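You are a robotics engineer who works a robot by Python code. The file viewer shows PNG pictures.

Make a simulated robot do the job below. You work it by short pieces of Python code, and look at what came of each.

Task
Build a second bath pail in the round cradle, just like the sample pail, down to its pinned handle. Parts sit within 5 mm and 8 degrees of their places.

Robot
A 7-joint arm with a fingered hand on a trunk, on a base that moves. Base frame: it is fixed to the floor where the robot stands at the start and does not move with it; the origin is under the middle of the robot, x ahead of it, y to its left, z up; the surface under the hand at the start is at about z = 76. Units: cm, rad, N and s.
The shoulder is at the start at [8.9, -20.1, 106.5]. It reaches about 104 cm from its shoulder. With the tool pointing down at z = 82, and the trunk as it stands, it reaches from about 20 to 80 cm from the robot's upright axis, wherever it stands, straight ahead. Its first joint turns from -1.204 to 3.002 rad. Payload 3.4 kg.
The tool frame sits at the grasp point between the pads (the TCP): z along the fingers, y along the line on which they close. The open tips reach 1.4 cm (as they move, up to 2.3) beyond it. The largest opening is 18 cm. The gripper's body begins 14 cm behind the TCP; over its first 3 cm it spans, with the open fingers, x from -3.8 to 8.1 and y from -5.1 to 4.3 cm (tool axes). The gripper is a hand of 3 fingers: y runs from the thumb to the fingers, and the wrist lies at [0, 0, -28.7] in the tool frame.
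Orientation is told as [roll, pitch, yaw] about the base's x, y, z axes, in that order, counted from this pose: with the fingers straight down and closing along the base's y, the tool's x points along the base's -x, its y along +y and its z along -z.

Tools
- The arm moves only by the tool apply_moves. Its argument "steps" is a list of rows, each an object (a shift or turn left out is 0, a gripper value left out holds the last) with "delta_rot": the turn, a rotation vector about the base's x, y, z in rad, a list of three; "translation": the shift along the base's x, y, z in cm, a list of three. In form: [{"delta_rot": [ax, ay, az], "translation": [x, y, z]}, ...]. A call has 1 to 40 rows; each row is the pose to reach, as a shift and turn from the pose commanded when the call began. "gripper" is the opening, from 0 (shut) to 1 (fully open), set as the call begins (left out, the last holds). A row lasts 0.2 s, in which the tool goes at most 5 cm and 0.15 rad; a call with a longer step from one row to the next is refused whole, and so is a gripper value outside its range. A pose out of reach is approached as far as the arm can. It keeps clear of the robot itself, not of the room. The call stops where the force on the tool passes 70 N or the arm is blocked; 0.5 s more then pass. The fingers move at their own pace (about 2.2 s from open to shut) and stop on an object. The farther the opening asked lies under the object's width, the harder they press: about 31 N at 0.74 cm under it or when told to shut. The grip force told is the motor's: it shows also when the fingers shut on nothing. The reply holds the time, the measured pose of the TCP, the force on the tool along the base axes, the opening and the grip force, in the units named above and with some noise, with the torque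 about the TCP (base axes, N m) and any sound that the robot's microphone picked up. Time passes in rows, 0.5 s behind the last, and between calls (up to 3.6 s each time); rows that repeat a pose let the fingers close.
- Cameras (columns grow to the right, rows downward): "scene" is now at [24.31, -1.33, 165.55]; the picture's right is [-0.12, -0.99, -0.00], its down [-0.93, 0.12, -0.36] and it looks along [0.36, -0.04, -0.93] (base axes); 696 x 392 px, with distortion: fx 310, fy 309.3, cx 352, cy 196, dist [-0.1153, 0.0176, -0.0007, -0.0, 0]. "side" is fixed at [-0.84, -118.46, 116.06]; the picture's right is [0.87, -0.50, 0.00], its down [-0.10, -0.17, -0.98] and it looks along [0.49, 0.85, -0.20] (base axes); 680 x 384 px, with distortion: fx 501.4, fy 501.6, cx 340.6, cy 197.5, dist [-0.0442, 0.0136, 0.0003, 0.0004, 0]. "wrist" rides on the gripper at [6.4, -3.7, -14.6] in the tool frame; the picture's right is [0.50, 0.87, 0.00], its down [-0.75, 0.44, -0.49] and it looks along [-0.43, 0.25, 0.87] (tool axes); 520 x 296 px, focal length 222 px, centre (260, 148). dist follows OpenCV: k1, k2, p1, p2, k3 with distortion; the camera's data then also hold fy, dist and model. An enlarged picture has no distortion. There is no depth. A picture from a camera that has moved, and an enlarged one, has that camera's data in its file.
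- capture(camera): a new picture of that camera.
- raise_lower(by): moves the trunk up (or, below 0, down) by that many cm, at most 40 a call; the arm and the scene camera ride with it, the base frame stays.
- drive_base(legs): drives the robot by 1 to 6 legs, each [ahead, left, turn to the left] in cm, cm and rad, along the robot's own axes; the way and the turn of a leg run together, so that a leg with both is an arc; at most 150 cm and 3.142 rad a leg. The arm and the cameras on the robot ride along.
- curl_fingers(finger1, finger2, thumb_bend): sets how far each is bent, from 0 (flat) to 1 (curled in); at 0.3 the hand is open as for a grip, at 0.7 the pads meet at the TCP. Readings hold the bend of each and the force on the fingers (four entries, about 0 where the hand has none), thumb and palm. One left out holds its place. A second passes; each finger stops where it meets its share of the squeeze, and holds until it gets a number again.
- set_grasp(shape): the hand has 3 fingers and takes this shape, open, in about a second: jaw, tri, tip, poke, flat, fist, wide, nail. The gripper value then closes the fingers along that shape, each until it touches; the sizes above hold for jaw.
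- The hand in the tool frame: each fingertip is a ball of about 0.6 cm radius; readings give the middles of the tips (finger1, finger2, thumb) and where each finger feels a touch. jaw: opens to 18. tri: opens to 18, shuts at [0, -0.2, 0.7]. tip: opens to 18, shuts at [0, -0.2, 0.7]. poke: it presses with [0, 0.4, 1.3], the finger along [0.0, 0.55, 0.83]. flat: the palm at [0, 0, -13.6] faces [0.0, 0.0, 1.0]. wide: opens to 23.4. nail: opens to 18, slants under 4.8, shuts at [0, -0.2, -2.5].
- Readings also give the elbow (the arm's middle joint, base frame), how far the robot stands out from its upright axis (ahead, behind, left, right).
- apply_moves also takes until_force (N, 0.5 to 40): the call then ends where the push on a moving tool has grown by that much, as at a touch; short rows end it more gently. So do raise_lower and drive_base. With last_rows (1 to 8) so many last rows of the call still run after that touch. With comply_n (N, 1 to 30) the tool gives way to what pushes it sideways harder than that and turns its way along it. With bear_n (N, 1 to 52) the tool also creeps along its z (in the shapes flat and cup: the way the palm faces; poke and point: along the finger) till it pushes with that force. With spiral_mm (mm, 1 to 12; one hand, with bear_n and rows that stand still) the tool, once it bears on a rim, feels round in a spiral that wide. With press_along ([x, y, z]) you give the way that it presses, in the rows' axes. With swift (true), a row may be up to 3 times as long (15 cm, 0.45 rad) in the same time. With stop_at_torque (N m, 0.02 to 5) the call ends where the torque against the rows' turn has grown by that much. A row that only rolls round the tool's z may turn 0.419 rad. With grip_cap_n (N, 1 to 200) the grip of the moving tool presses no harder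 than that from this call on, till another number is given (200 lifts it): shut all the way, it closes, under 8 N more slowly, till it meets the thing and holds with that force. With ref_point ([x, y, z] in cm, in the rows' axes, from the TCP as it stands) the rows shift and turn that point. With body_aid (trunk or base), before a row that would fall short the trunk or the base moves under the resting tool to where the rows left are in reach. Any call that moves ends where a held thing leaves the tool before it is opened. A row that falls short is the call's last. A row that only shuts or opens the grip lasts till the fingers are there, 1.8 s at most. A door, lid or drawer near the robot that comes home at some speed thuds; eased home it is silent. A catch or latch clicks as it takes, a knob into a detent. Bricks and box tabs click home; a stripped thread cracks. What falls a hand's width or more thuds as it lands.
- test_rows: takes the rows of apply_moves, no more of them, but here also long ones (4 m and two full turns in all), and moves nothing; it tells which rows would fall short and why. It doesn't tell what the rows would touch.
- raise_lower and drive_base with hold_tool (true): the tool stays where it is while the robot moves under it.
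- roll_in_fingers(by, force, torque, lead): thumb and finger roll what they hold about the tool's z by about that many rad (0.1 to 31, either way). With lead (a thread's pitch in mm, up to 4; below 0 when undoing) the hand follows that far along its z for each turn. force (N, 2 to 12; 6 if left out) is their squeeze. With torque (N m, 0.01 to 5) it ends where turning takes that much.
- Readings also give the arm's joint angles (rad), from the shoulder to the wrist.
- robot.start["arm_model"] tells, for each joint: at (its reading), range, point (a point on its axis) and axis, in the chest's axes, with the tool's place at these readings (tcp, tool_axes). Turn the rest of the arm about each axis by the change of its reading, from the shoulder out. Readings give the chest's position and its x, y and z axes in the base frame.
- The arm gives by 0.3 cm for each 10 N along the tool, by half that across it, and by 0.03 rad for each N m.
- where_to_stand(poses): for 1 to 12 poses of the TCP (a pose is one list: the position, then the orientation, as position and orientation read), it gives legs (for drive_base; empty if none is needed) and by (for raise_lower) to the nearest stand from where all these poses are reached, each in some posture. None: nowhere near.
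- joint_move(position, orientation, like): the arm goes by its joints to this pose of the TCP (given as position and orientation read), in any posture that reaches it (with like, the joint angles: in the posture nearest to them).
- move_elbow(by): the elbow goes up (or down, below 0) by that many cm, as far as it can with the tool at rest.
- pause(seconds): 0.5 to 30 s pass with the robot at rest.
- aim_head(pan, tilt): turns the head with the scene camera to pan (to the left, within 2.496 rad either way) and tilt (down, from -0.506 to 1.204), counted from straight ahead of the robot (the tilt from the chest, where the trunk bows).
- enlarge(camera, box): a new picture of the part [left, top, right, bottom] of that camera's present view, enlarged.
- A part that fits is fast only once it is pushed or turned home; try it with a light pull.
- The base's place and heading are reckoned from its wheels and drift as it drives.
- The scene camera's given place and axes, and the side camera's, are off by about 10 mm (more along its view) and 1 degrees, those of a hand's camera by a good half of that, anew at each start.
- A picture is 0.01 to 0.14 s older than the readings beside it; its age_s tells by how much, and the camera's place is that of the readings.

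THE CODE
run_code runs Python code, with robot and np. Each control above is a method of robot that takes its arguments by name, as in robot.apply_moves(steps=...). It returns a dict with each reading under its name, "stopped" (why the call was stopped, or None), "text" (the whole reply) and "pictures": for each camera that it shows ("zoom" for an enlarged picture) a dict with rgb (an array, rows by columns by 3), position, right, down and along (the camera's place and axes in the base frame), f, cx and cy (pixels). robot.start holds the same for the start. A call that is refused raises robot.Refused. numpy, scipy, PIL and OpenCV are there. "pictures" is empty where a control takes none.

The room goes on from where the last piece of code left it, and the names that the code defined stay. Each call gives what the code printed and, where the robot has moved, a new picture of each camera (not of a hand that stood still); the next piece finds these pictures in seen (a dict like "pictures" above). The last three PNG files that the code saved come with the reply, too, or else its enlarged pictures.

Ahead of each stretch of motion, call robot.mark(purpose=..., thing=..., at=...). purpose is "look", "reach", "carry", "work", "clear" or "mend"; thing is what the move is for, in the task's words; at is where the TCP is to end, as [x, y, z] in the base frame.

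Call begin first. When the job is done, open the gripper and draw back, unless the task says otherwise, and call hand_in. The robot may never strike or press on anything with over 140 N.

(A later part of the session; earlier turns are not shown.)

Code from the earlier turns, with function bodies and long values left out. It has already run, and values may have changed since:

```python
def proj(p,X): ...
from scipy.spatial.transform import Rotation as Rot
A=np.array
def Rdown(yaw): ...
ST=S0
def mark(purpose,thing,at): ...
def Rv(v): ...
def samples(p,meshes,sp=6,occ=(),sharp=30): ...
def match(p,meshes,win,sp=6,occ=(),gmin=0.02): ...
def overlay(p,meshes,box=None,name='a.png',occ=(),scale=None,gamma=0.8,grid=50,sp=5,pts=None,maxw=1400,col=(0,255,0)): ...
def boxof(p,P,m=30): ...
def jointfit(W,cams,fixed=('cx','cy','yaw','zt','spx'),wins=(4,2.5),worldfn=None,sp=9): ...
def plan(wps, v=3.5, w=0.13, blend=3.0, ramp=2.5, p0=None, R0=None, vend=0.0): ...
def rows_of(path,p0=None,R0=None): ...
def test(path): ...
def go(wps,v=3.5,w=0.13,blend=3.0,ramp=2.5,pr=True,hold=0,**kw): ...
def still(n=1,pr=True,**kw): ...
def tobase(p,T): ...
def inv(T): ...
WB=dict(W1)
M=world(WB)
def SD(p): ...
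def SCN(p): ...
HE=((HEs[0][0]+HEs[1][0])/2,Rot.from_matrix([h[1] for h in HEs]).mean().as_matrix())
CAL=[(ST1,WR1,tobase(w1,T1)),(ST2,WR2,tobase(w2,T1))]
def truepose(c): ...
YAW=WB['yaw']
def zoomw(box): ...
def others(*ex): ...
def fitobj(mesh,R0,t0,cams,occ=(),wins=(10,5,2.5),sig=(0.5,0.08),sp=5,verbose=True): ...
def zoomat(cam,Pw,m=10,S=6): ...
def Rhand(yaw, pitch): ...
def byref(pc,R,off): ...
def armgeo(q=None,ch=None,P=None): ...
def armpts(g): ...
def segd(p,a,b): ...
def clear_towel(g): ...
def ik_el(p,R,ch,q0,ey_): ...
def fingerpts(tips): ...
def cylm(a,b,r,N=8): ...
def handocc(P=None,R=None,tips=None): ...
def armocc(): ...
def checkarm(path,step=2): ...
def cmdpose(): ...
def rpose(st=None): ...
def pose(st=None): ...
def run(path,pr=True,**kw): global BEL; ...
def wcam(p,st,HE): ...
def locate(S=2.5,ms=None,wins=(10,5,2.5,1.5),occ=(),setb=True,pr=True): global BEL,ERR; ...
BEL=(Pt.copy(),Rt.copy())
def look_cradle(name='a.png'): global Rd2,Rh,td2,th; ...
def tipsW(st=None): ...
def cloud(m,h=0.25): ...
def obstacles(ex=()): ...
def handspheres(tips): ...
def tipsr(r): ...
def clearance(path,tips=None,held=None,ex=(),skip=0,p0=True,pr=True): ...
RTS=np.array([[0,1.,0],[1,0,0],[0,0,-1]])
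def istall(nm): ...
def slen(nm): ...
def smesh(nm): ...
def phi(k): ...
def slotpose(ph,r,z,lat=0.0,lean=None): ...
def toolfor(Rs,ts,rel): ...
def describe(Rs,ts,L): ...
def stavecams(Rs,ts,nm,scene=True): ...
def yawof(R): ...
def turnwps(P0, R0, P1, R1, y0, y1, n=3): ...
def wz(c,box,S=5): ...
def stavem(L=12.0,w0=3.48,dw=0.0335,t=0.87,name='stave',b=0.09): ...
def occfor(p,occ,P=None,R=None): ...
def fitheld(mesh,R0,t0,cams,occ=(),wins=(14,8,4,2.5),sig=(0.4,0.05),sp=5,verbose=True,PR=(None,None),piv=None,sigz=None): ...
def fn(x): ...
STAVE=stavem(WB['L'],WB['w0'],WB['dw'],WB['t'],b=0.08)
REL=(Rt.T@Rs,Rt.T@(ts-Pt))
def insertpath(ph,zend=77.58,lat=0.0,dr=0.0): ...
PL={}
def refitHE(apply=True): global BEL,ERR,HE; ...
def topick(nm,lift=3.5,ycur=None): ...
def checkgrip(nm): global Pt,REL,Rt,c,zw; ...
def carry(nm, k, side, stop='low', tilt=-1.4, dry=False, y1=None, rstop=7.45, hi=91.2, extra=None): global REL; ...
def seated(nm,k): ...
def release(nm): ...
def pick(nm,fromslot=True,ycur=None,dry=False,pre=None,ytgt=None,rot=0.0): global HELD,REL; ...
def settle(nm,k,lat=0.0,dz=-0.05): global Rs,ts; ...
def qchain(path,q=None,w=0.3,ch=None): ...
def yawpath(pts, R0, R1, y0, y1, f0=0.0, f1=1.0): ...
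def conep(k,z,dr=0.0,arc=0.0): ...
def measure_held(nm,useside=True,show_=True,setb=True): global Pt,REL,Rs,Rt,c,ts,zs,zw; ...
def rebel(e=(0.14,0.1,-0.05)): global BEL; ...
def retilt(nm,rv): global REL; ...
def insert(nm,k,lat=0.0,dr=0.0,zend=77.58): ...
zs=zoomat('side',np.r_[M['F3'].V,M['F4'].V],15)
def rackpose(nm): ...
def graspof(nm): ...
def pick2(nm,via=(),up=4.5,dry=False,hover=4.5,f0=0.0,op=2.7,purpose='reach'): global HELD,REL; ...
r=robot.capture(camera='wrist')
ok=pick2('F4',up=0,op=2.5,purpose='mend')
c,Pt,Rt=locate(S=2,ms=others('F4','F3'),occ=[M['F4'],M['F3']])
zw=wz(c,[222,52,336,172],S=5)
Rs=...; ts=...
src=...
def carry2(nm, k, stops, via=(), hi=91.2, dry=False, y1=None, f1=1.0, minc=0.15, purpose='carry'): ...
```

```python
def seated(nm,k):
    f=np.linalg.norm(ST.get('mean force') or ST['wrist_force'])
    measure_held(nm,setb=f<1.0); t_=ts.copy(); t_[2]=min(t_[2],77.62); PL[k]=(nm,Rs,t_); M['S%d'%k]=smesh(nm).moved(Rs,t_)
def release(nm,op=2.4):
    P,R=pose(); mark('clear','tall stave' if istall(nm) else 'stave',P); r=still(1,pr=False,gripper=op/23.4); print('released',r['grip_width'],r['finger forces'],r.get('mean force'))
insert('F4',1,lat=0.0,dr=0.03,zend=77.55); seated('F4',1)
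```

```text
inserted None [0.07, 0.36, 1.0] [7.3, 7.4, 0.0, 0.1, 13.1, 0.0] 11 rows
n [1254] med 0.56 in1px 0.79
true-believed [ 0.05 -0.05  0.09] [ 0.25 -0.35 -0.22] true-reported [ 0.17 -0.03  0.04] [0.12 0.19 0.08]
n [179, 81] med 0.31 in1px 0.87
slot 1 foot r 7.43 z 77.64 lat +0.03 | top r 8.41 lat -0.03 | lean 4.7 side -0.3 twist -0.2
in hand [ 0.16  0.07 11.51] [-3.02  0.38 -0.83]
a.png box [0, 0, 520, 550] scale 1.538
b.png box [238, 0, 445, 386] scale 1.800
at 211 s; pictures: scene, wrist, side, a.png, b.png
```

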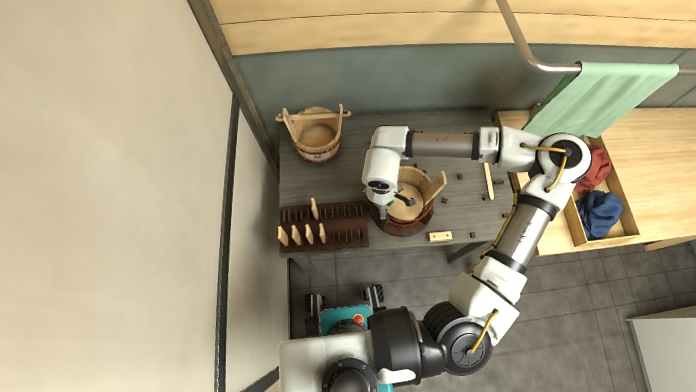

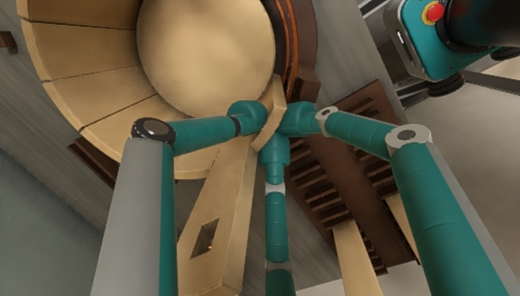

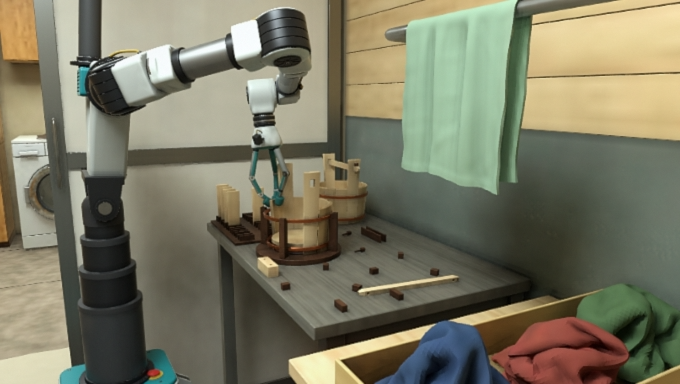

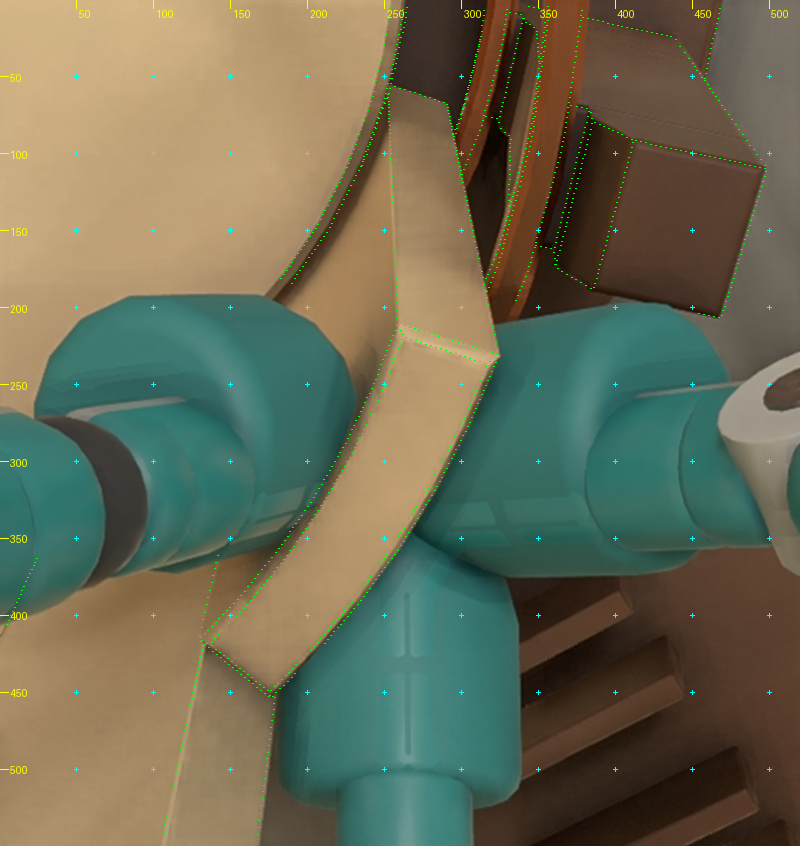

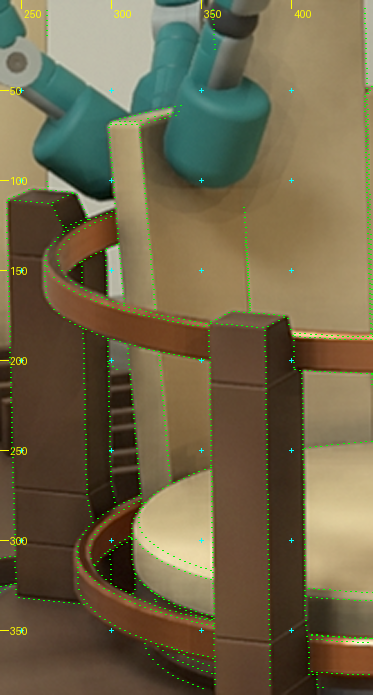

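```python
DEPTH=0.92
pick2('F3',up=4.0,via=[[47.8,6.5,96],[47.5,12,96.5]],f0=0.15,op=2.6,dry=True)
tr,N=obstacles(); 
def handclear(P,R,r,ex=()):
    tr,N=obstacles(ex); S=handspheres(tipsr(r)); d,j=tr.query(S[:,:3]@R.T+P); d=d-S[:,3]; a=d.argmin(); return round(d[a],2),N[j[a]]
for dep in (0.8,0.9,1.0):
    rel=(REL[0],A([0.05,0.0,11.93-dep+0.62-0.05]))
    print(dep,[handclear(*toolfor(*conep(k,77.6),rel),1.75) for k in(2,3,4,5,6)])
```

```text
clearance hand (np.float64(0.38), 'F3', 26) held (9, '', 0) of 27 rows
clearance hand (np.float64(0.47), 'S0', 6) held (9, '', 0) of 27 rows
towel/rail clearance [16.61 12.92] end q [ 1.79  0.34 -1.8   1.72 -1.45  1.38 -0.2 ] elbow [ 49.06  -8.05 123.76]
0.8 [(np.float64(-0.01), 'post1'), (np.float64(0.85), 'hoopL'), (np.float64(0.84), 'hoopL'), (np.float64(-0.04), 'post2'), (np.float64(0.58), 'S7')]
0.9 [(np.float64(-0.11), 'post1'), (np.float64(0.76), 'hoopL'), (np.float64(0.75), 'hoopL'), (np.float64(-0.14), 'post2'), (np.float64(0.58), 'S7')]
1.0 [(np.float64(-0.21), 'post1'), (np.float64(0.67), 'hoopL'), (np.float64(0.67), 'hoopL'), (np.float64(-0.23), 'post2'), (np.float64(0.58), 'S7')]
at 211 s; pictures: scene, wrist, side
```

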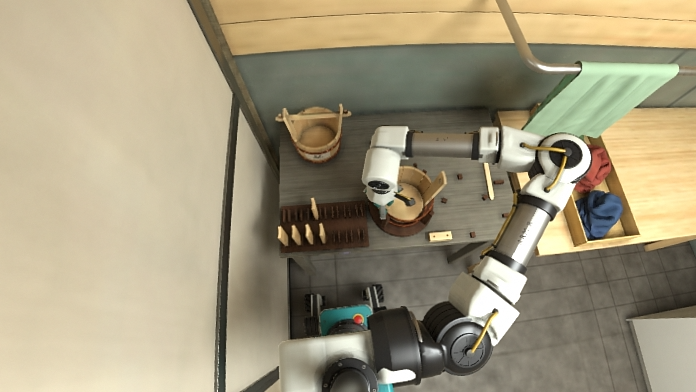

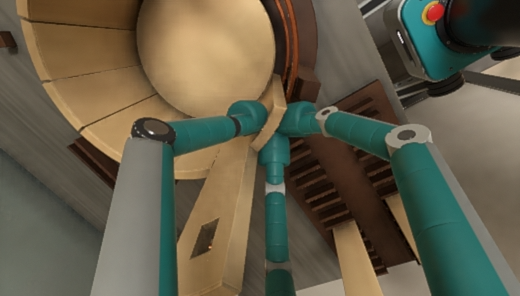

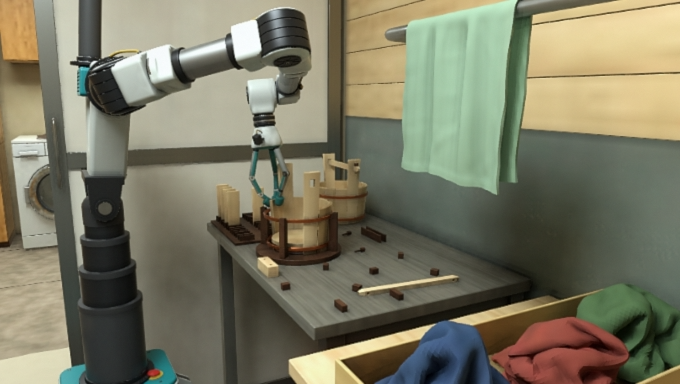

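```python
DEPTH=0.92
via=[[47.6,4.6,95.5],[47.0,12,97]]
P,R=pose(); GP,GR=graspof('F3')
wps=[(P-R[:,2]*2.5,R,2.0),(P-R[:,2]*3.5,R)]; wps+=yawpath([wps[-1][0]]+via+[GP+[0,0,4.5]],R,GR,yawof(R),YAW+np.pi,0.15)
pth=plan(wps,v=3.5,w=0.14,blend=2.0); print([handclear(p,R_,1.9) for p,R_ in pth[:14]])
if min(handclear(p,R_,1.9)[0] for p,R_ in pth[3:14])>0.55:
    release('F4')
    ok=pick2('F3',up=3.5,via=via,f0=0.15,op=2.6,purpose='mend'); print(ok)
```

```text
[(np.float64(0.21), 'S1'), (np.float64(0.38), 'S1'), (np.float64(0.86), 'S0'), (np.float64(1.59), 'S0'), (np.float64(2.77), 'S0'), (np.float64(2.21), 'S0'), (np.float64(1.07), 'S0'), (np.float64(0.54), 'S0'), (np.float64(1.29), 'S0'), (np.float64(2.77), 'S0'), (np.float64(4.23), 'S0'), (np.float64(5.76), 'S0'), (np.float64(6.0), 'S0'), (np.float64(5.59), 'S0')]
at 211 s; pictures: none, as the robot has not moved
```

```python
via=[[47.2,5.0,97.5],[46.5,12,98]]
wps=[(P-R[:,2]*2.5,R,2.0),(P-R[:,2]*3.5,R)]; wps+=yawpath([wps[-1][0]]+via+[GP+[0,0,4.5]],R,GR,yawof(R),YAW+np.pi,0.15)
pth=plan(wps,v=3.5,w=0.14,blend=2.0); print([handclear(p,R_,1.9)[0] for p,R_ in pth[:14]])
if min(handclear(p,R_,1.9)[0] for p,R_ in pth[3:14])>1.2:
    release('F4')
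    ok=pick2('F3',up=3.5,via=via,f0=0.15,op=2.6,purpose='mend'); print(ok)
    if ok:
        print(BEL[0],rpose()[0]); rebel((0.14,0.0,-0.05)); retilt('F3',[-2.3,-0.25,-0.7])
        carry2('F3',6,[(91.2,-0.8,-1.2),(88.0,-0.6,-1.1),(84.5,-0.45,-0.9),(81.4,-0.25,-0.6)],via=[(48.0,12),(47.5,3)],dry=True)
```

```text
[np.float64(0.21), np.float64(0.36), np.float64(0.86), np.float64(1.68), np.float64(2.81), np.float64(2.89), np.float64(1.92), np.float64(1.47), np.float64(1.78), np.float64(3.01), np.float64(4.3), np.float64(5.73), np.float64(6.22), np.float64(5.83)]
released 2.21 [0.0, 0.0, 0.0, 0.1, 0.0, 0.1] [0.1, 0.08, 0.75]
clearance hand (np.float64(0.38), 'F3', 26) held (9, '', 0) of 27 rows
clearance hand (np.float64(1.09), 'S0', 3) held (9, '', 0) of 27 rows
towel/rail clearance [16.65 13.08] end q [ 1.79  0.34 -1.8   1.72 -1.45  1.38 -0.2 ] elbow [ 49.07  -8.06 123.74]
at grasp None [0.4, 0.3, -0.6] [0.1, 0.0, 0.1, 0.0, 0.1, 0.1] [-0.13  0.03  0.02] [1.754, 0.339, -1.785, 1.714, -1.475, 1.384, -0.192] [[1.68, 0.91, 0.74], [-1.69, 1.06, 0.82], [0.02, -1.89, 0.8]]
grip 1.23 [6.2, 7.7, 0.0, 0.0, 11.5, 0.0] [[0.49, 0.44, 0.43], [-0.51, 0.55, 0.55], [0.0, -1.08, 0.77]] [[0.39, 0.21, 0.51], [-0.41, 0.22, 0.56], [-0.01, -0.79, 0.59]] [0.18, 0.0, 0.09]
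n [650] med 0.39 in1px 0.89
true-believed [-0.17 -0.01  0.06] [ 0.03  0.42 -0.04] true-reported [ 0.04 -0.1  -0.01] [-0.16 -0.09  0.14]
expected in hand [ 0.13 -0.07 11.6 ]
True
[53.07 26.77 88.67] [53.03 26.87 88.68]
clearance hand (np.float64(0.99), 'S7', 22) held (np.float64(0.32), 'post2', 22) of 23 rows
clearance hand (np.float64(2.15), 'S7', 18) held (np.float64(1.06), 'S7', 18) of 19 rows
towel/rail clearance [15.95 11.64] end q [ 1.85  1.46 -1.78  2.07 -1.5   1.45 -0.39] elbow [ 19.18 -35.86 121.17]
at 220 s; pictures: scene, wrist, side, 1054_zoom.png, 1055_zoom.png, 1056_zoom.png
```

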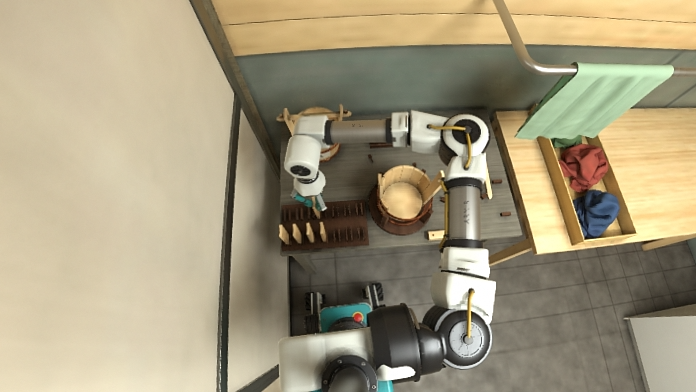

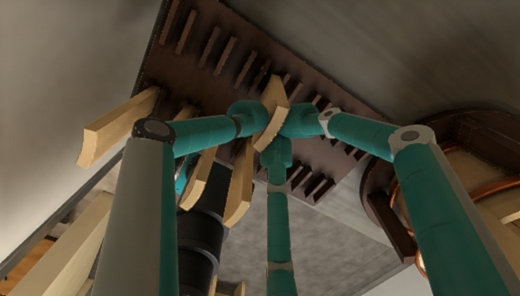

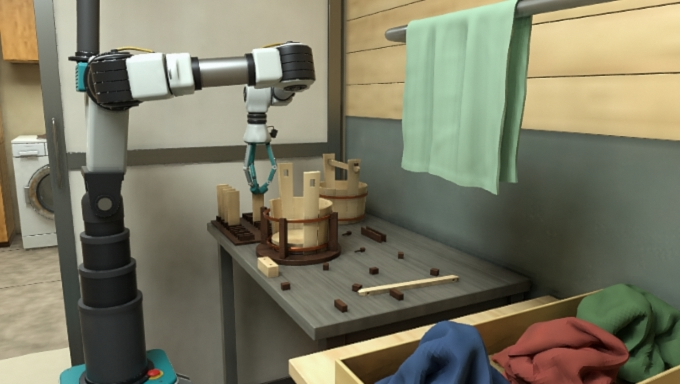

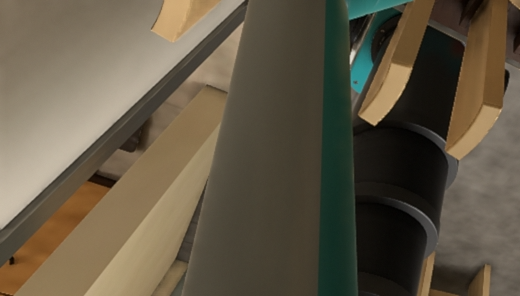

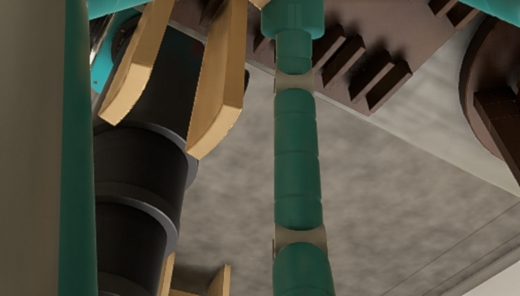

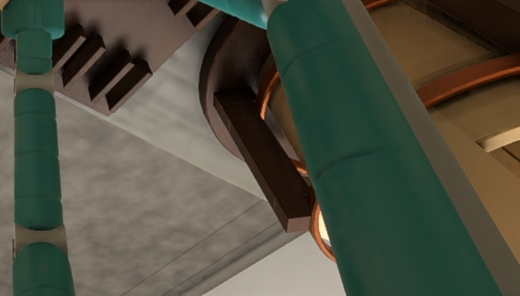

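```python
B0=BEL
c,Pt,Rt=locate(S=2,ms=others('F3'),occ=[M['F3']],setb=False)
zw=wz(c,[222,62,326,172],S=5)
Rs,ts=fitheld(STAVE,Rt@REL[0],Pt+Rt@REL[1],[zw],occ=others('F3'),wins=(12,6,3,2),sig=(0.1,0.04),sigz=0.05,PR=(Pt,Rt),piv=[0,0,10.9])
rv=np.degrees(Rot.from_matrix(Rt.T@Rs@RTS).as_rotvec()); print(Rt.T@(ts-Pt),rv,ts)
if abs(rv[0]+2)<2.2 and abs(rv[1])<1.5:
    if carry2('F3',6,[(91.2,-0.8,-1.2),(88.0,-0.6,-1.1),(84.5,-0.45,-0.9),(81.4,-0.25,-0.6)],via=[(47.6,12),(47.2,3)]): measure_held('F3')
```

```text
n [631] med 0.39 in1px 0.87
true-believed [-0.12 -0.17 -0.04] [-0.05  0.03  0.  ] true-reported [ 0.05 -0.1  -0.03] [-0.21 -0.07  0.15]
n [250] med 0.25 in1px 0.87
[ 0.05  0.1  11.5 ] [-2.25 -0.74 -1.43] [53.   26.66 77.15]
clearance hand (np.float64(0.99), 'S7', 22) held (np.float64(0.32), 'post2', 22) of 23 rows
clearance hand (np.float64(2.17), 'S7', 18) held (np.float64(1.06), 'S7', 18) of 19 rows
towel/rail clearance [15.95 11.65] end q [ 1.85  1.46 -1.78  2.07 -1.5   1.45 -0.39] elbow [ 19.18 -35.86 121.17]
at stop None [-0.3, 0.1, -0.6] [6.3, 7.4, 0.0, 0.1, 13.4, 0.0] 1.09 [1.719, 1.463, -1.656, 2.087, -1.525, 1.452, -0.36]
n [1083] med 0.40 in1px 0.87
true-believed [-0.06 -0.12 -0.09] [-0.27  0.07 -0.25] true-reported [0.18 0.14 0.07] [-0.23  0.18  0.12]
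n [191, 72] med 0.31 in1px 0.89
slot 6 foot r 7.80 z 81.30 lat -0.71 | top r 8.68 lat -0.62 | lean 4.2 side 0.4 twist -4.4
in hand [-0.03  0.11 11.59] [-2.84 -1.08 -0.82]
a.png box [0, 0, 520, 550] scale 1.538
b.png box [233, 0, 449, 386] scale 1.800
at 225 s; pictures: scene, wrist, side, a.png, b.png
```

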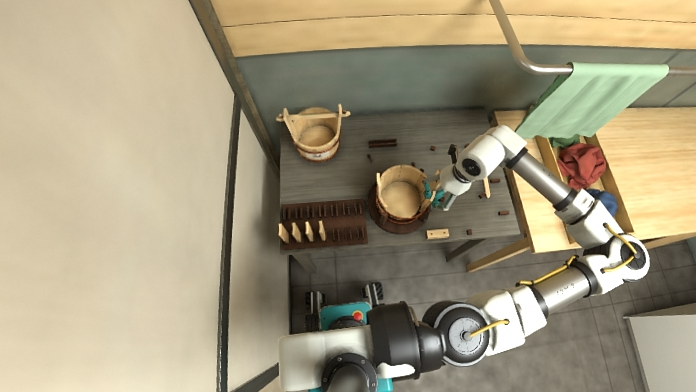

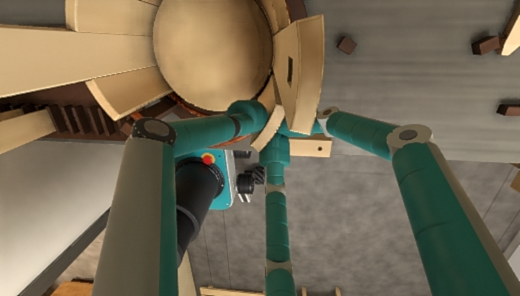

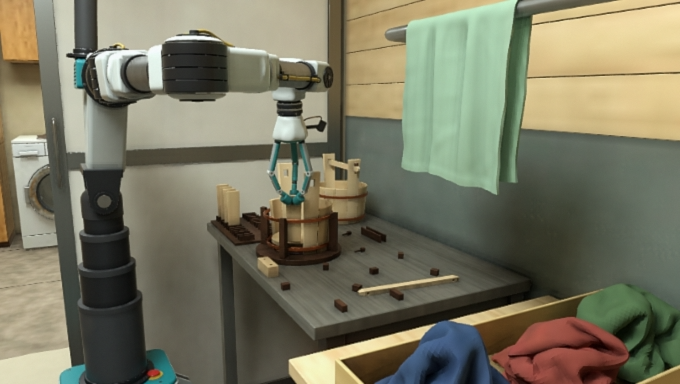

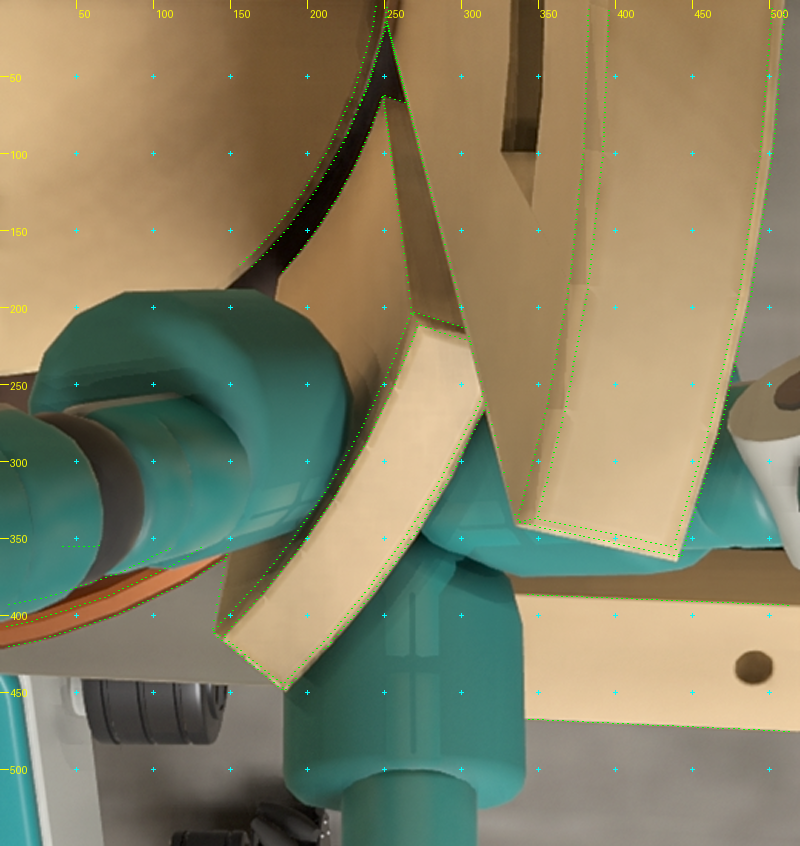

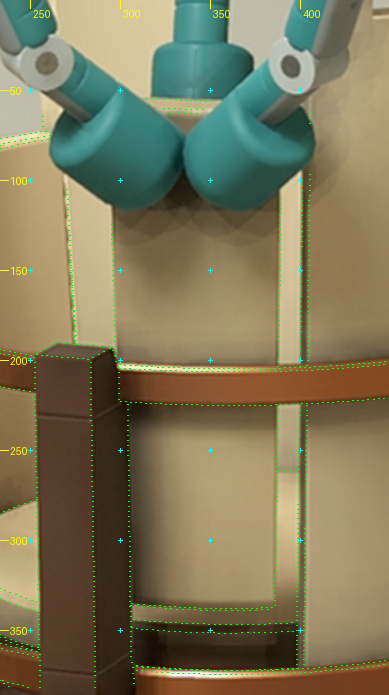

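```python
Pf,Rf=toolfor(*conep(6,77.55),REL); camp=Pf+Rf@HE[0]; print('cam',camp,'to tall',np.linalg.norm(cloud(M['S7'])-camp,axis=1).min(),handclear(Pf,Rf,1.75))
insert('F3',6,lat=-0.03,dr=0.0,zend=77.55); seated('F3',6)
```

```text
cam [ 54.79 -10.47 103.72] to tall 4.769493024846551 (np.float64(0.39), 'post2')
inserted None [0.05, 0.28, 0.95] [6.2, 7.8, 0.0, 0.0, 13.3, 0.0] 11 rows
n [1139] med 0.40 in1px 0.80
true-believed [0.12 0.09 0.1 ] [-0.07  0.09 -0.05] true-reported [0.16 0.19 0.03] [-0.4   0.19  0.16]
n [145, 59] med 0.28 in1px 0.82
slot 6 foot r 7.37 z 77.74 lat -0.05 | top r 8.30 lat +0.07 | lean 4.4 side 0.5 twist 0.1
in hand [-0.09  0.18 11.48] [-3.31 -1.58 -0.98]
a.png box [0, 0, 520, 550] scale 1.538
b.png box [236, 0, 452, 386] scale 1.800
at 227 s; pictures: scene, wrist, side, a.png, b.png
```

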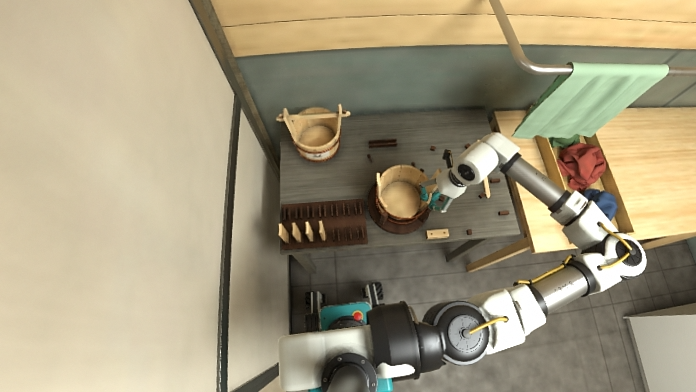

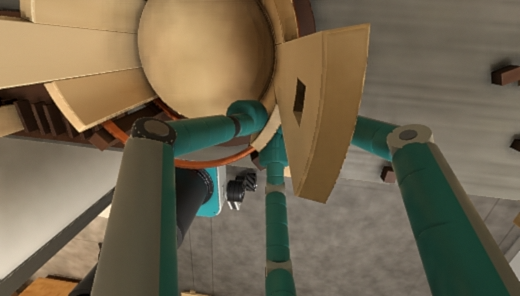

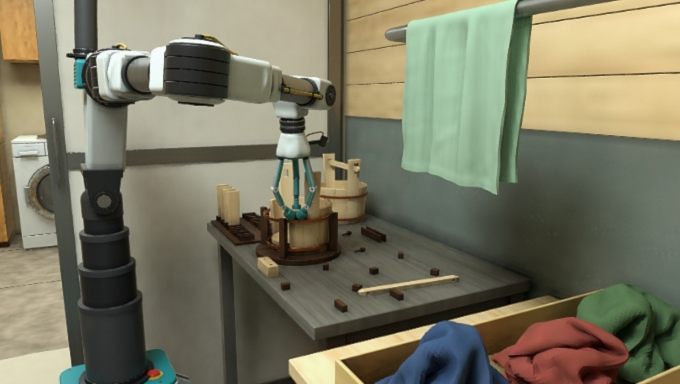

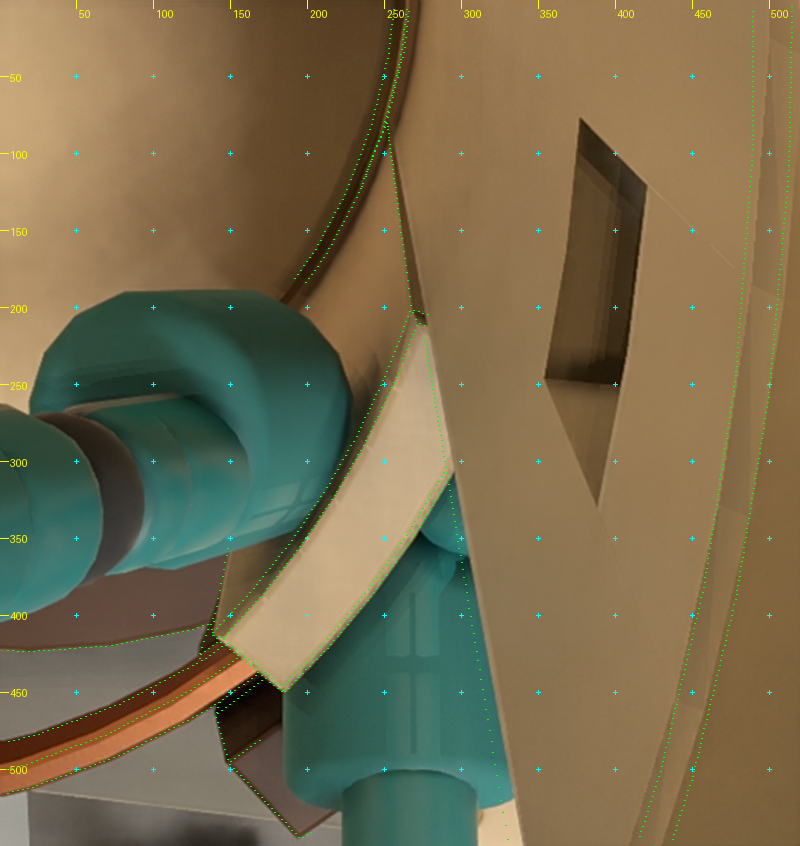

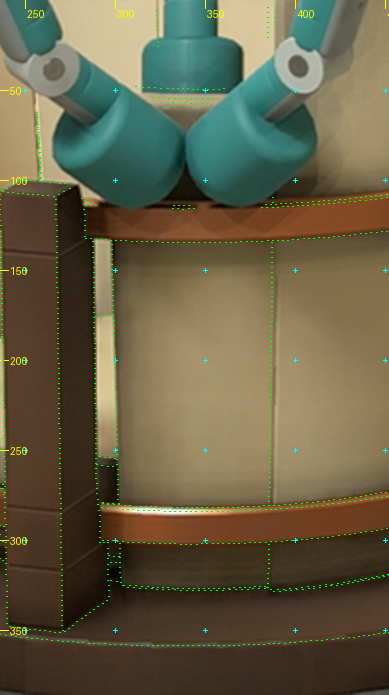

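```python
DEPTH=0.87
via=[[47.0,-7.0,94.5],[44.5,2,94.5]]
P,R=pose(); GP,GR=graspof('N3')
wps=[(P-R[:,2]*2.5,R,2.0),(P-R[:,2]*3.5,R)]; wps+=yawpath([wps[-1][0]]+via+[GP+[0,0,4.5]],R,GR,yawof(R)%(2*np.pi),YAW+np.pi,0.15)
pth=plan(wps,v=3.5,w=0.14,blend=2.0); cl=[handclear(p,R_,1.9)[0] for p,R_ in pth]; print(np.array(cl))
if min(cl[3:])>1.2:
    release('F3')
    ok=pick2('N3',up=3.5,via=via,f0=0.15,op=2.7); print(ok)
    if ok:
        print(BEL[0],rpose()[0]); rebel((0.14,0.0,-0.05)); BEL=(BEL[0]-[0,0.1,0.03],BEL[1]); retilt('N3',[-2.5,-0.3,-0.8])
        if carry2('N3',5,[(91.2,-1.2,-0.9),(88.0,-0.9,-0.85),(84.5,-0.55,-0.75),(81.4,-0.25,-0.55)],via=[(45.5,5)]): measure_held('N3')
```

```text
[0.34 0.49 0.6  0.6  2.04 4.68 4.78 4.11 3.26 2.55 4.3  4.95 3.17 2.95 3.05]
at 227 s; pictures: none, as the robot has not moved
```

```python
release('F3')
ok=pick2('N3',up=3.5,via=via,f0=0.15,op=2.7); print(ok)
if ok:
    print(BEL[0],rpose()[0]); rebel((0.14,0.0,-0.05)); BEL=(BEL[0]-[0,0.1,0.03],BEL[1]); retilt('N3',[-2.5,-0.3,-0.8])
    if carry2('N3',5,[(91.2,-1.2,-0.9),(88.0,-0.9,-0.85),(84.5,-0.55,-0.75),(81.4,-0.25,-0.55)],via=[(45.5,5)]): measure_held('N3')
```

```text
released 2.43 [0.0, 0.1, 0.0, 0.0, 0.1, 0.1] [-0.28, -0.14, 0.41]
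clearance hand (np.float64(0.43), 'N3', 16) held (9, '', 0) of 17 rows
clearance hand (np.float64(0.47), 'N4', 16) held (9, '', 0) of 17 rows
towel/rail clearance [17.2  13.22] end q [ 1.65  0.4  -1.69  1.97 -1.6   1.46  0.04] elbow [ 48.07 -10.3  121.33]
at grasp None [0.2, -0.2, 0.0] [0.0, 0.0, 0.0, 0.0, 0.0, 0.0] [-0.05 -0.21  0.03] [1.637, 0.408, -1.691, 1.991, -1.609, 1.457, 0.059] [[1.66, 1.0, 0.66], [-1.7, 0.97, 0.86], [-0.05, -2.05, 0.77]]
grip 1.18 [6.6, 8.0, 0.0, 0.1, 10.4, 0.1] [[0.61, 0.54, 0.49], [-0.44, 0.58, 0.58], [-0.03, -1.24, 0.59]] [[0.4, 0.2, 0.47], [-0.24, 0.14, 0.59], [-0.06, -0.73, 0.68]] [-0.2, 0.03, -0.09]
n [609] med 0.36 in1px 0.85
true-believed [-0.19 -0.28 -0.06] [0.27 0.02 0.14] true-reported [-0.01 -0.08 -0.04] [-0.02 -0.08  0.19]
expected in hand [ 0.13 -0.07 11.54]
True
[44.47 24.7  88.58] [44.48 24.78 88.62]
clearance hand (np.float64(3.09), 'S6', 20) held (np.float64(0.31), 'post2', 20) of 21 rows
clearance hand (np.float64(5.19), 'N4', 4) held (np.float64(0.89), 'S6', 16) of 17 rows
towel/rail clearance [16.13 13.15] end q [ 1.7   1.46 -1.65  2.21 -1.6   1.44  0.22] elbow [ 19.14 -35.76 121.74]
at stop None [-0.1, -0.1, -0.4] [6.4, 7.5, 0.0, 0.0, 12.4, 0.0] 1.24 [1.574, 1.447, -1.508, 2.236, -1.613, 1.463, 0.255]
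n [1015] med 0.37 in1px 0.87
true-believed [ 0.18  0.04 -0.06] [-0.24  0.14 -0.26] true-reported [ 0.31  0.12 -0.02] [-0.08  0.24  0.26]
n [166, 111] med 0.41 in1px 0.76
slot 5 foot r 7.50 z 81.34 lat -0.44 | top r 8.29 lat -0.51 | lean 3.8 side -0.3 twist -2.8
in hand [ 0.1   0.16 11.52] [-3.46 -0.41 -2.16]
a.png box [0, 0, 520, 550] scale 1.538
b.png box [235, 0, 453, 386] scale 1.800
at 239 s; pictures: scene, wrist, side, a.png, b.png
```

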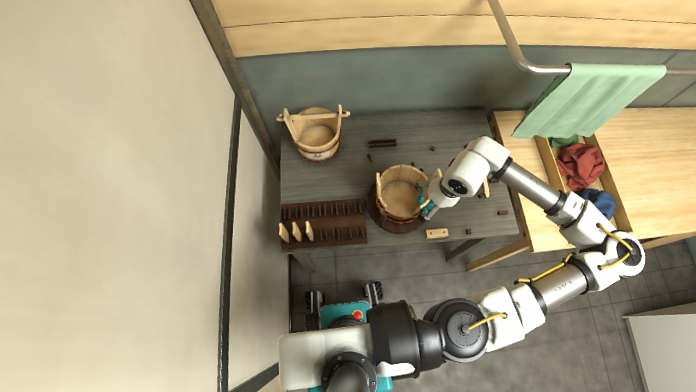

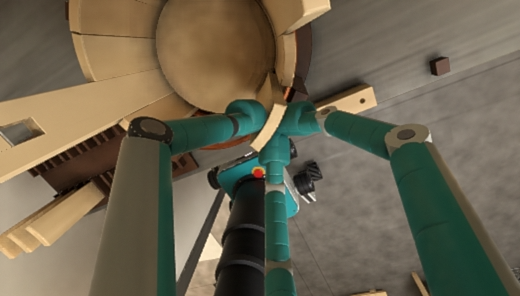

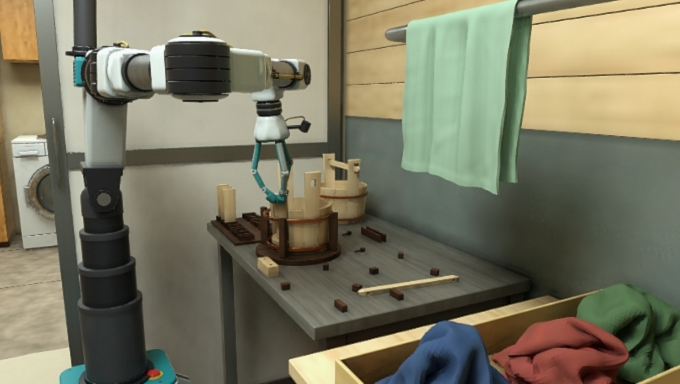

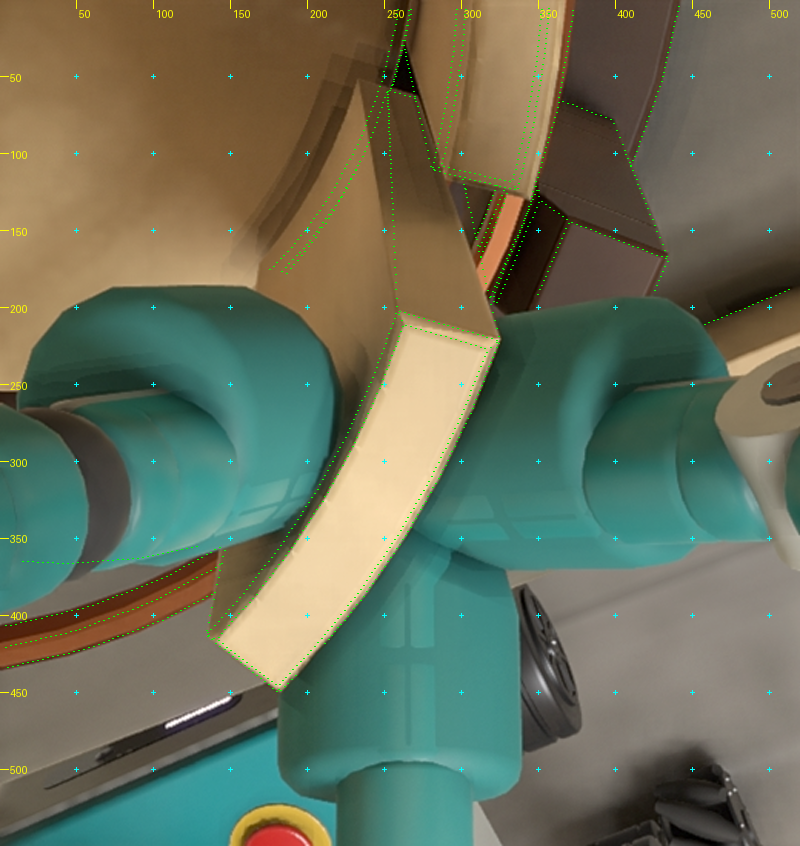

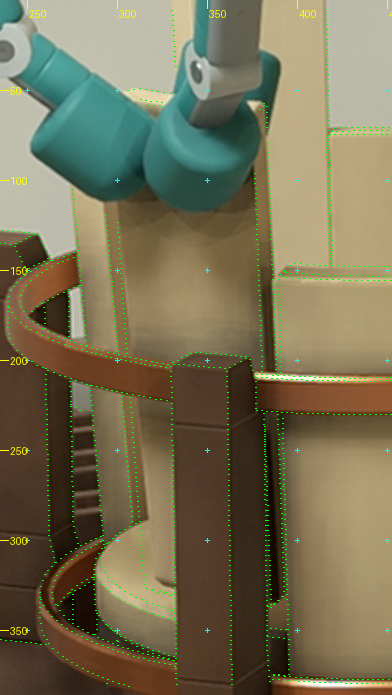

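```python
def refit_held(nm,tilts=(-4,-3,-2,-1,0,1),sides=(0,),show_=True):
    global REL,Rs,ts
    best=None; L=slen(nm); top=REL[1]+REL[0][:,2]*(L-1.0); tw=np.degrees(Rot.from_matrix(REL[0]@RTS).as_rotvec())[2]
    for a in tilts:
      for b in sides:
        Rr=Rv(np.radians([a,b,tw]))@RTS.T; t_=top-Rr[:,2]*(L-1.0)
        R_,t2=fitheld(smesh(nm),Rt@Rr,Pt+Rt@t_,[zw,zs],occ=others(),wins=(6,3,2),sig=(0.1,0.04),sigz=0.05,PR=(Pt,Rt),piv=[0,0,L-1],verbose=False)
        m=[smesh(nm).moved(R_,t2)]; sc=0; n=0
        for p in (zw,zs):
            i0,i1,t,q,N,w=match(p,m,2,5,occfor(p,others(),Pt,Rt)); V=m[0].V
            r=((proj(p,V[i0]*(1-t[:,None])+V[i1]*t[:,None])-q)*N).sum(1); sc+=(w*(abs(r)<1.0)).sum(); n+=len(samples(p,m,5,occfor(p,others(),Pt,Rt))[2])
        print(a,b,round(sc/n,3),describe(R_,t2,L))
        if best is None or sc/n>best[0]: best=(sc/n,R_,t2)
    _,Rs,ts=best; REL=(Rt.T@Rs,Rt.T@(ts-Pt)); print(describe(Rs,ts,L)); print('in hand',REL[1],np.degrees(Rot.from_matrix(REL[0]@RTS).as_rotvec()))
    if show_:
        ms=[smesh(nm).moved(Rs,ts)]
        overlay(zw,ms+others(),name='a.png',occ=occfor(zw,(),Pt,Rt),maxw=800)
        overlay(zs,ms+others(),boxof(zs,ms[0].V,60),name='b.png',occ=occfor(zs,(),Pt,Rt),scale=1.8)
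refit_held('N3')
```

```text
-4 0 0.402 slot 5 foot r 7.59 z 81.35 lat -0.39 | top r 8.29 lat -0.51 | lean 3.3 side -0.6 twist -2.8
-3 0 0.402 slot 5 foot r 7.41 z 81.30 lat -0.26 | top r 8.30 lat -0.56 | lean 4.2 side -1.4 twist -2.9
-2 0 0.537 slot 5 foot r 7.04 z 81.34 lat -0.49 | top r 8.30 lat -0.52 | lean 6.0 side -0.1 twist -3.0
-1 0 0.539 slot 5 foot r 7.04 z 81.34 lat -0.49 | top r 8.30 lat -0.52 | lean 6.0 side -0.1 twist -3.0
0 0 0.412 slot 5 foot r 6.86 z 81.30 lat -0.28 | top r 8.39 lat -0.60 | lean 7.3 side -1.5 twist -2.4
1 0 0.346 slot 5 foot r 6.80 z 81.36 lat -0.28 | top r 8.39 lat -0.57 | lean 7.6 side -1.4 twist -2.5
slot 5 foot r 7.04 z 81.34 lat -0.49 | top r 8.30 lat -0.52 | lean 6.0 side -0.1 twist -3.0
in hand [ 0.01 -0.3  11.58] [-1.22 -0.76 -1.96]
a.png box [0, 0, 520, 550] scale 1.538
b.png box [235, 0, 457, 386] scale 1.800
at 239 s; pictures: a.png, b.png
```

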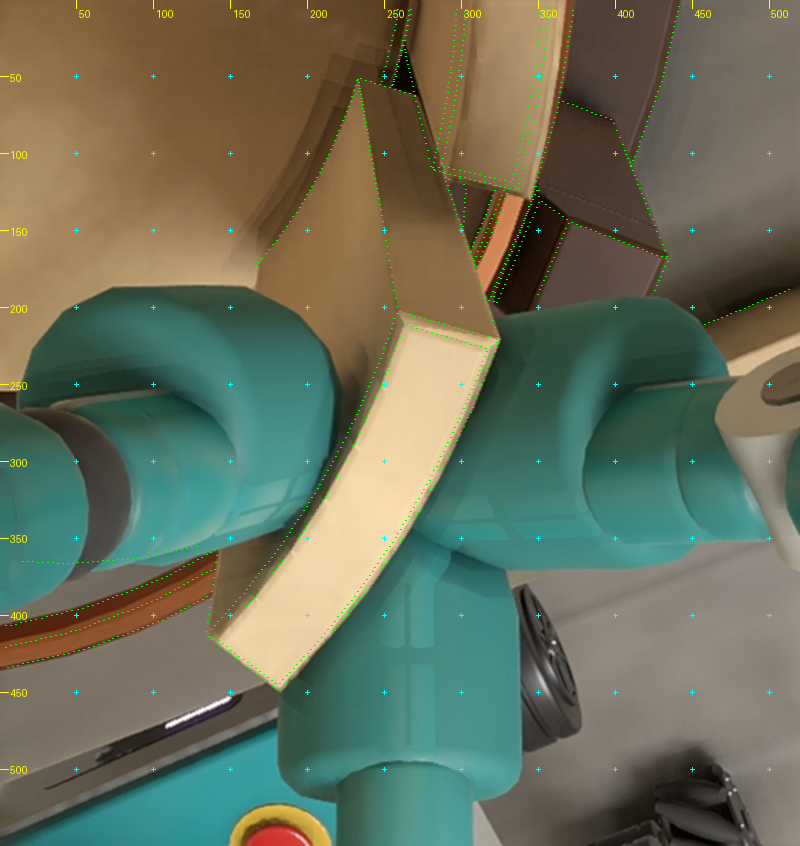

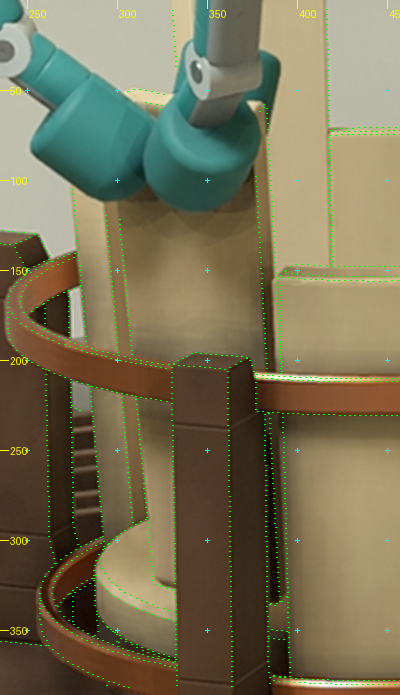

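```python
for z in (77.6,77.75): 
    Pf,Rf=toolfor(*conep(5,z),REL); print(z,[handclear(Pf,Rf,r_) for r_ in (0.9,1.5,1.75)])
insert('N3',5,lat=-0.02,dr=0.04,zend=77.68); seated('N3',5)
```

```text
77.6 [(np.float64(-0.04), 'post2'), (np.float64(-0.08), 'post2'), (np.float64(-0.09), 'post2')]
77.75 [(np.float64(0.1), 'post2'), (np.float64(0.07), 'post2'), (np.float64(0.06), 'post2')]
inserted None [0.28, 0.12, -0.37] [6.5, 7.2, 0.0, 0.0, 12.7, 0.0] 9 rows
n [925] med 0.45 in1px 0.79
true-believed [-0.17  0.12 -0.02] [ 0.6  -0.15  0.1 ] true-reported [ 0.28  0.08 -0.06] [0.19 0.28 0.21]
n [150, 113] med 0.46 in1px 0.76
slot 5 foot r 7.39 z 77.69 lat -0.36 | top r 8.56 lat -0.21 | lean 5.6 side 0.7 twist -0.6
in hand [-0.05 -0.33 11.57] [-1.06 -1.06 -1.32]
a.png box [0, 0, 520, 550] scale 1.538
b.png box [226, 0, 445, 386] scale 1.800
at 241 s; pictures: scene, wrist, side, a.png, b.png
```

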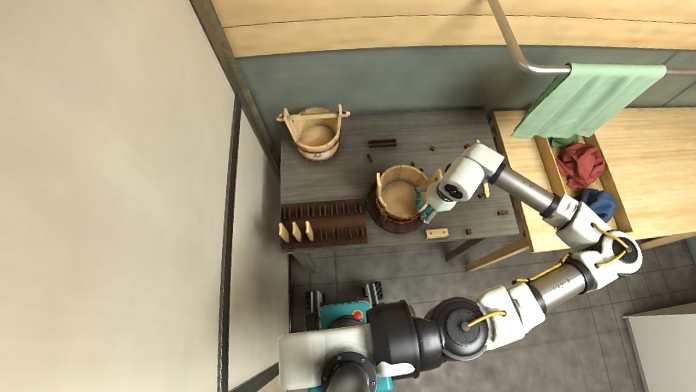

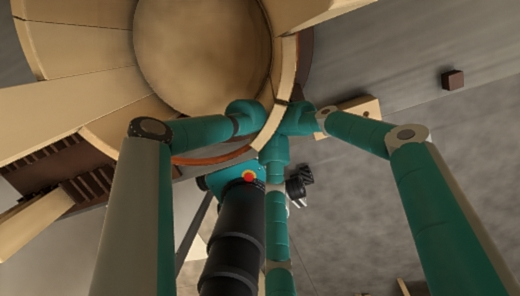

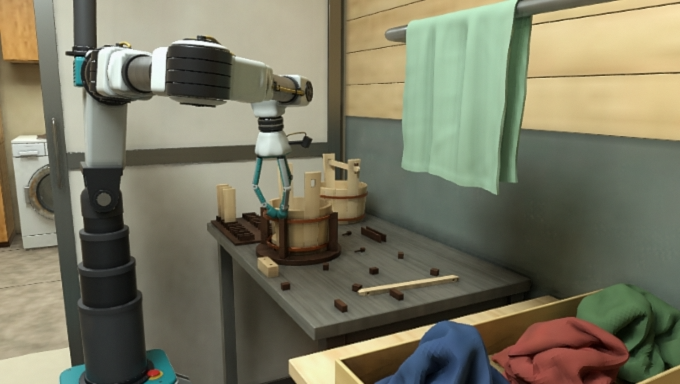

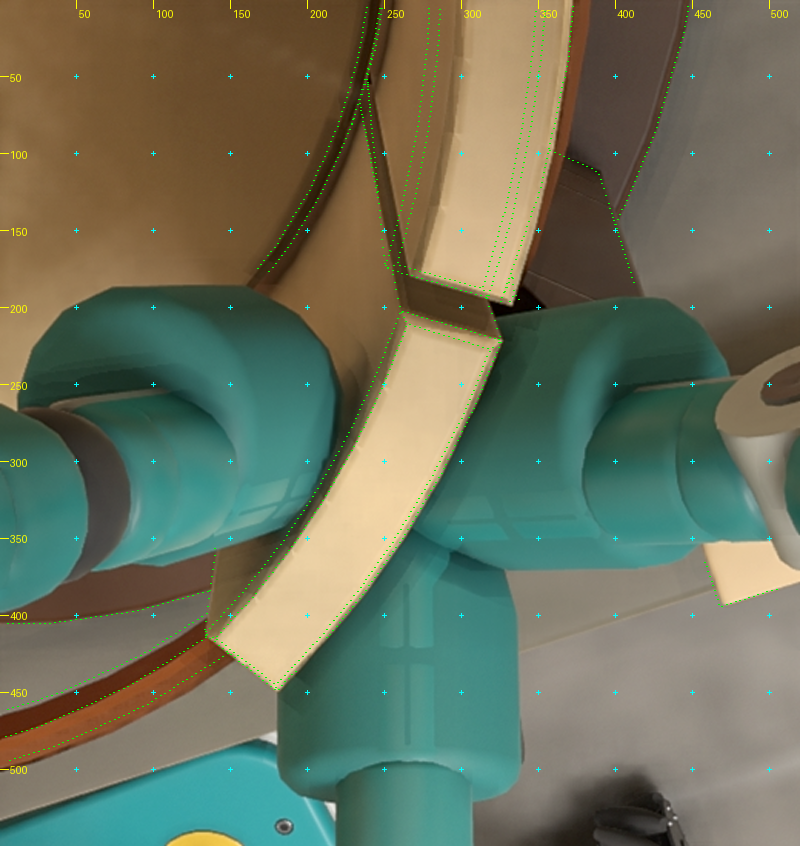

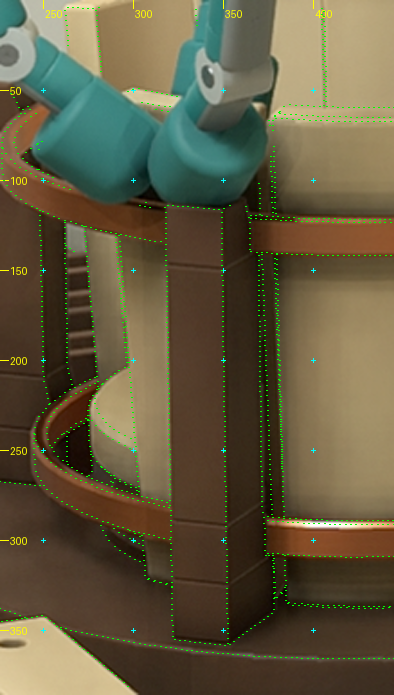

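```python
del M['S5']
Pf,Rf=toolfor(*slotpose(phi(5),7.42,77.72,0.03),REL)
path=plan([(Pf,Rf)],v=0.2,w=0.008,ramp=1); mark('carry','stave',Pf)
r=run(path+[path[-1]]*2,pr=False); print(len(path),r['stopped'],r.get('mean force'))
nm,R6,t6=PL[6]; R6,t6=slotpose(phi(6),7.42,77.6,-0.03,np.radians(5.4)); PL[6]=(nm,R6,t6); M['S6']=STAVE.moved(R6,t6)
seated('N3',5)
```

```text
3 None [0.17, -0.05, -0.26]
n [1026] med 0.41 in1px 0.84
true-believed [0.02 0.03 0.01] [-0.19  0.23  0.04] true-reported [0.35 0.15 0.1 ] [-0.04  0.4   0.29]
n [151, 59] med 0.44 in1px 0.86
slot 5 foot r 7.51 z 77.72 lat -0.03 | top r 8.42 lat +0.03 | lean 4.4 side 0.3 twist 0.8
in hand [-0.1  -0.27 11.56] [-1.35 -1.33 -2.05]
a.png box [0, 0, 520, 550] scale 1.538
b.png box [231, 0, 450, 386] scale 1.800
at 242 s; pictures: scene, wrist, side, a.png, b.png
```

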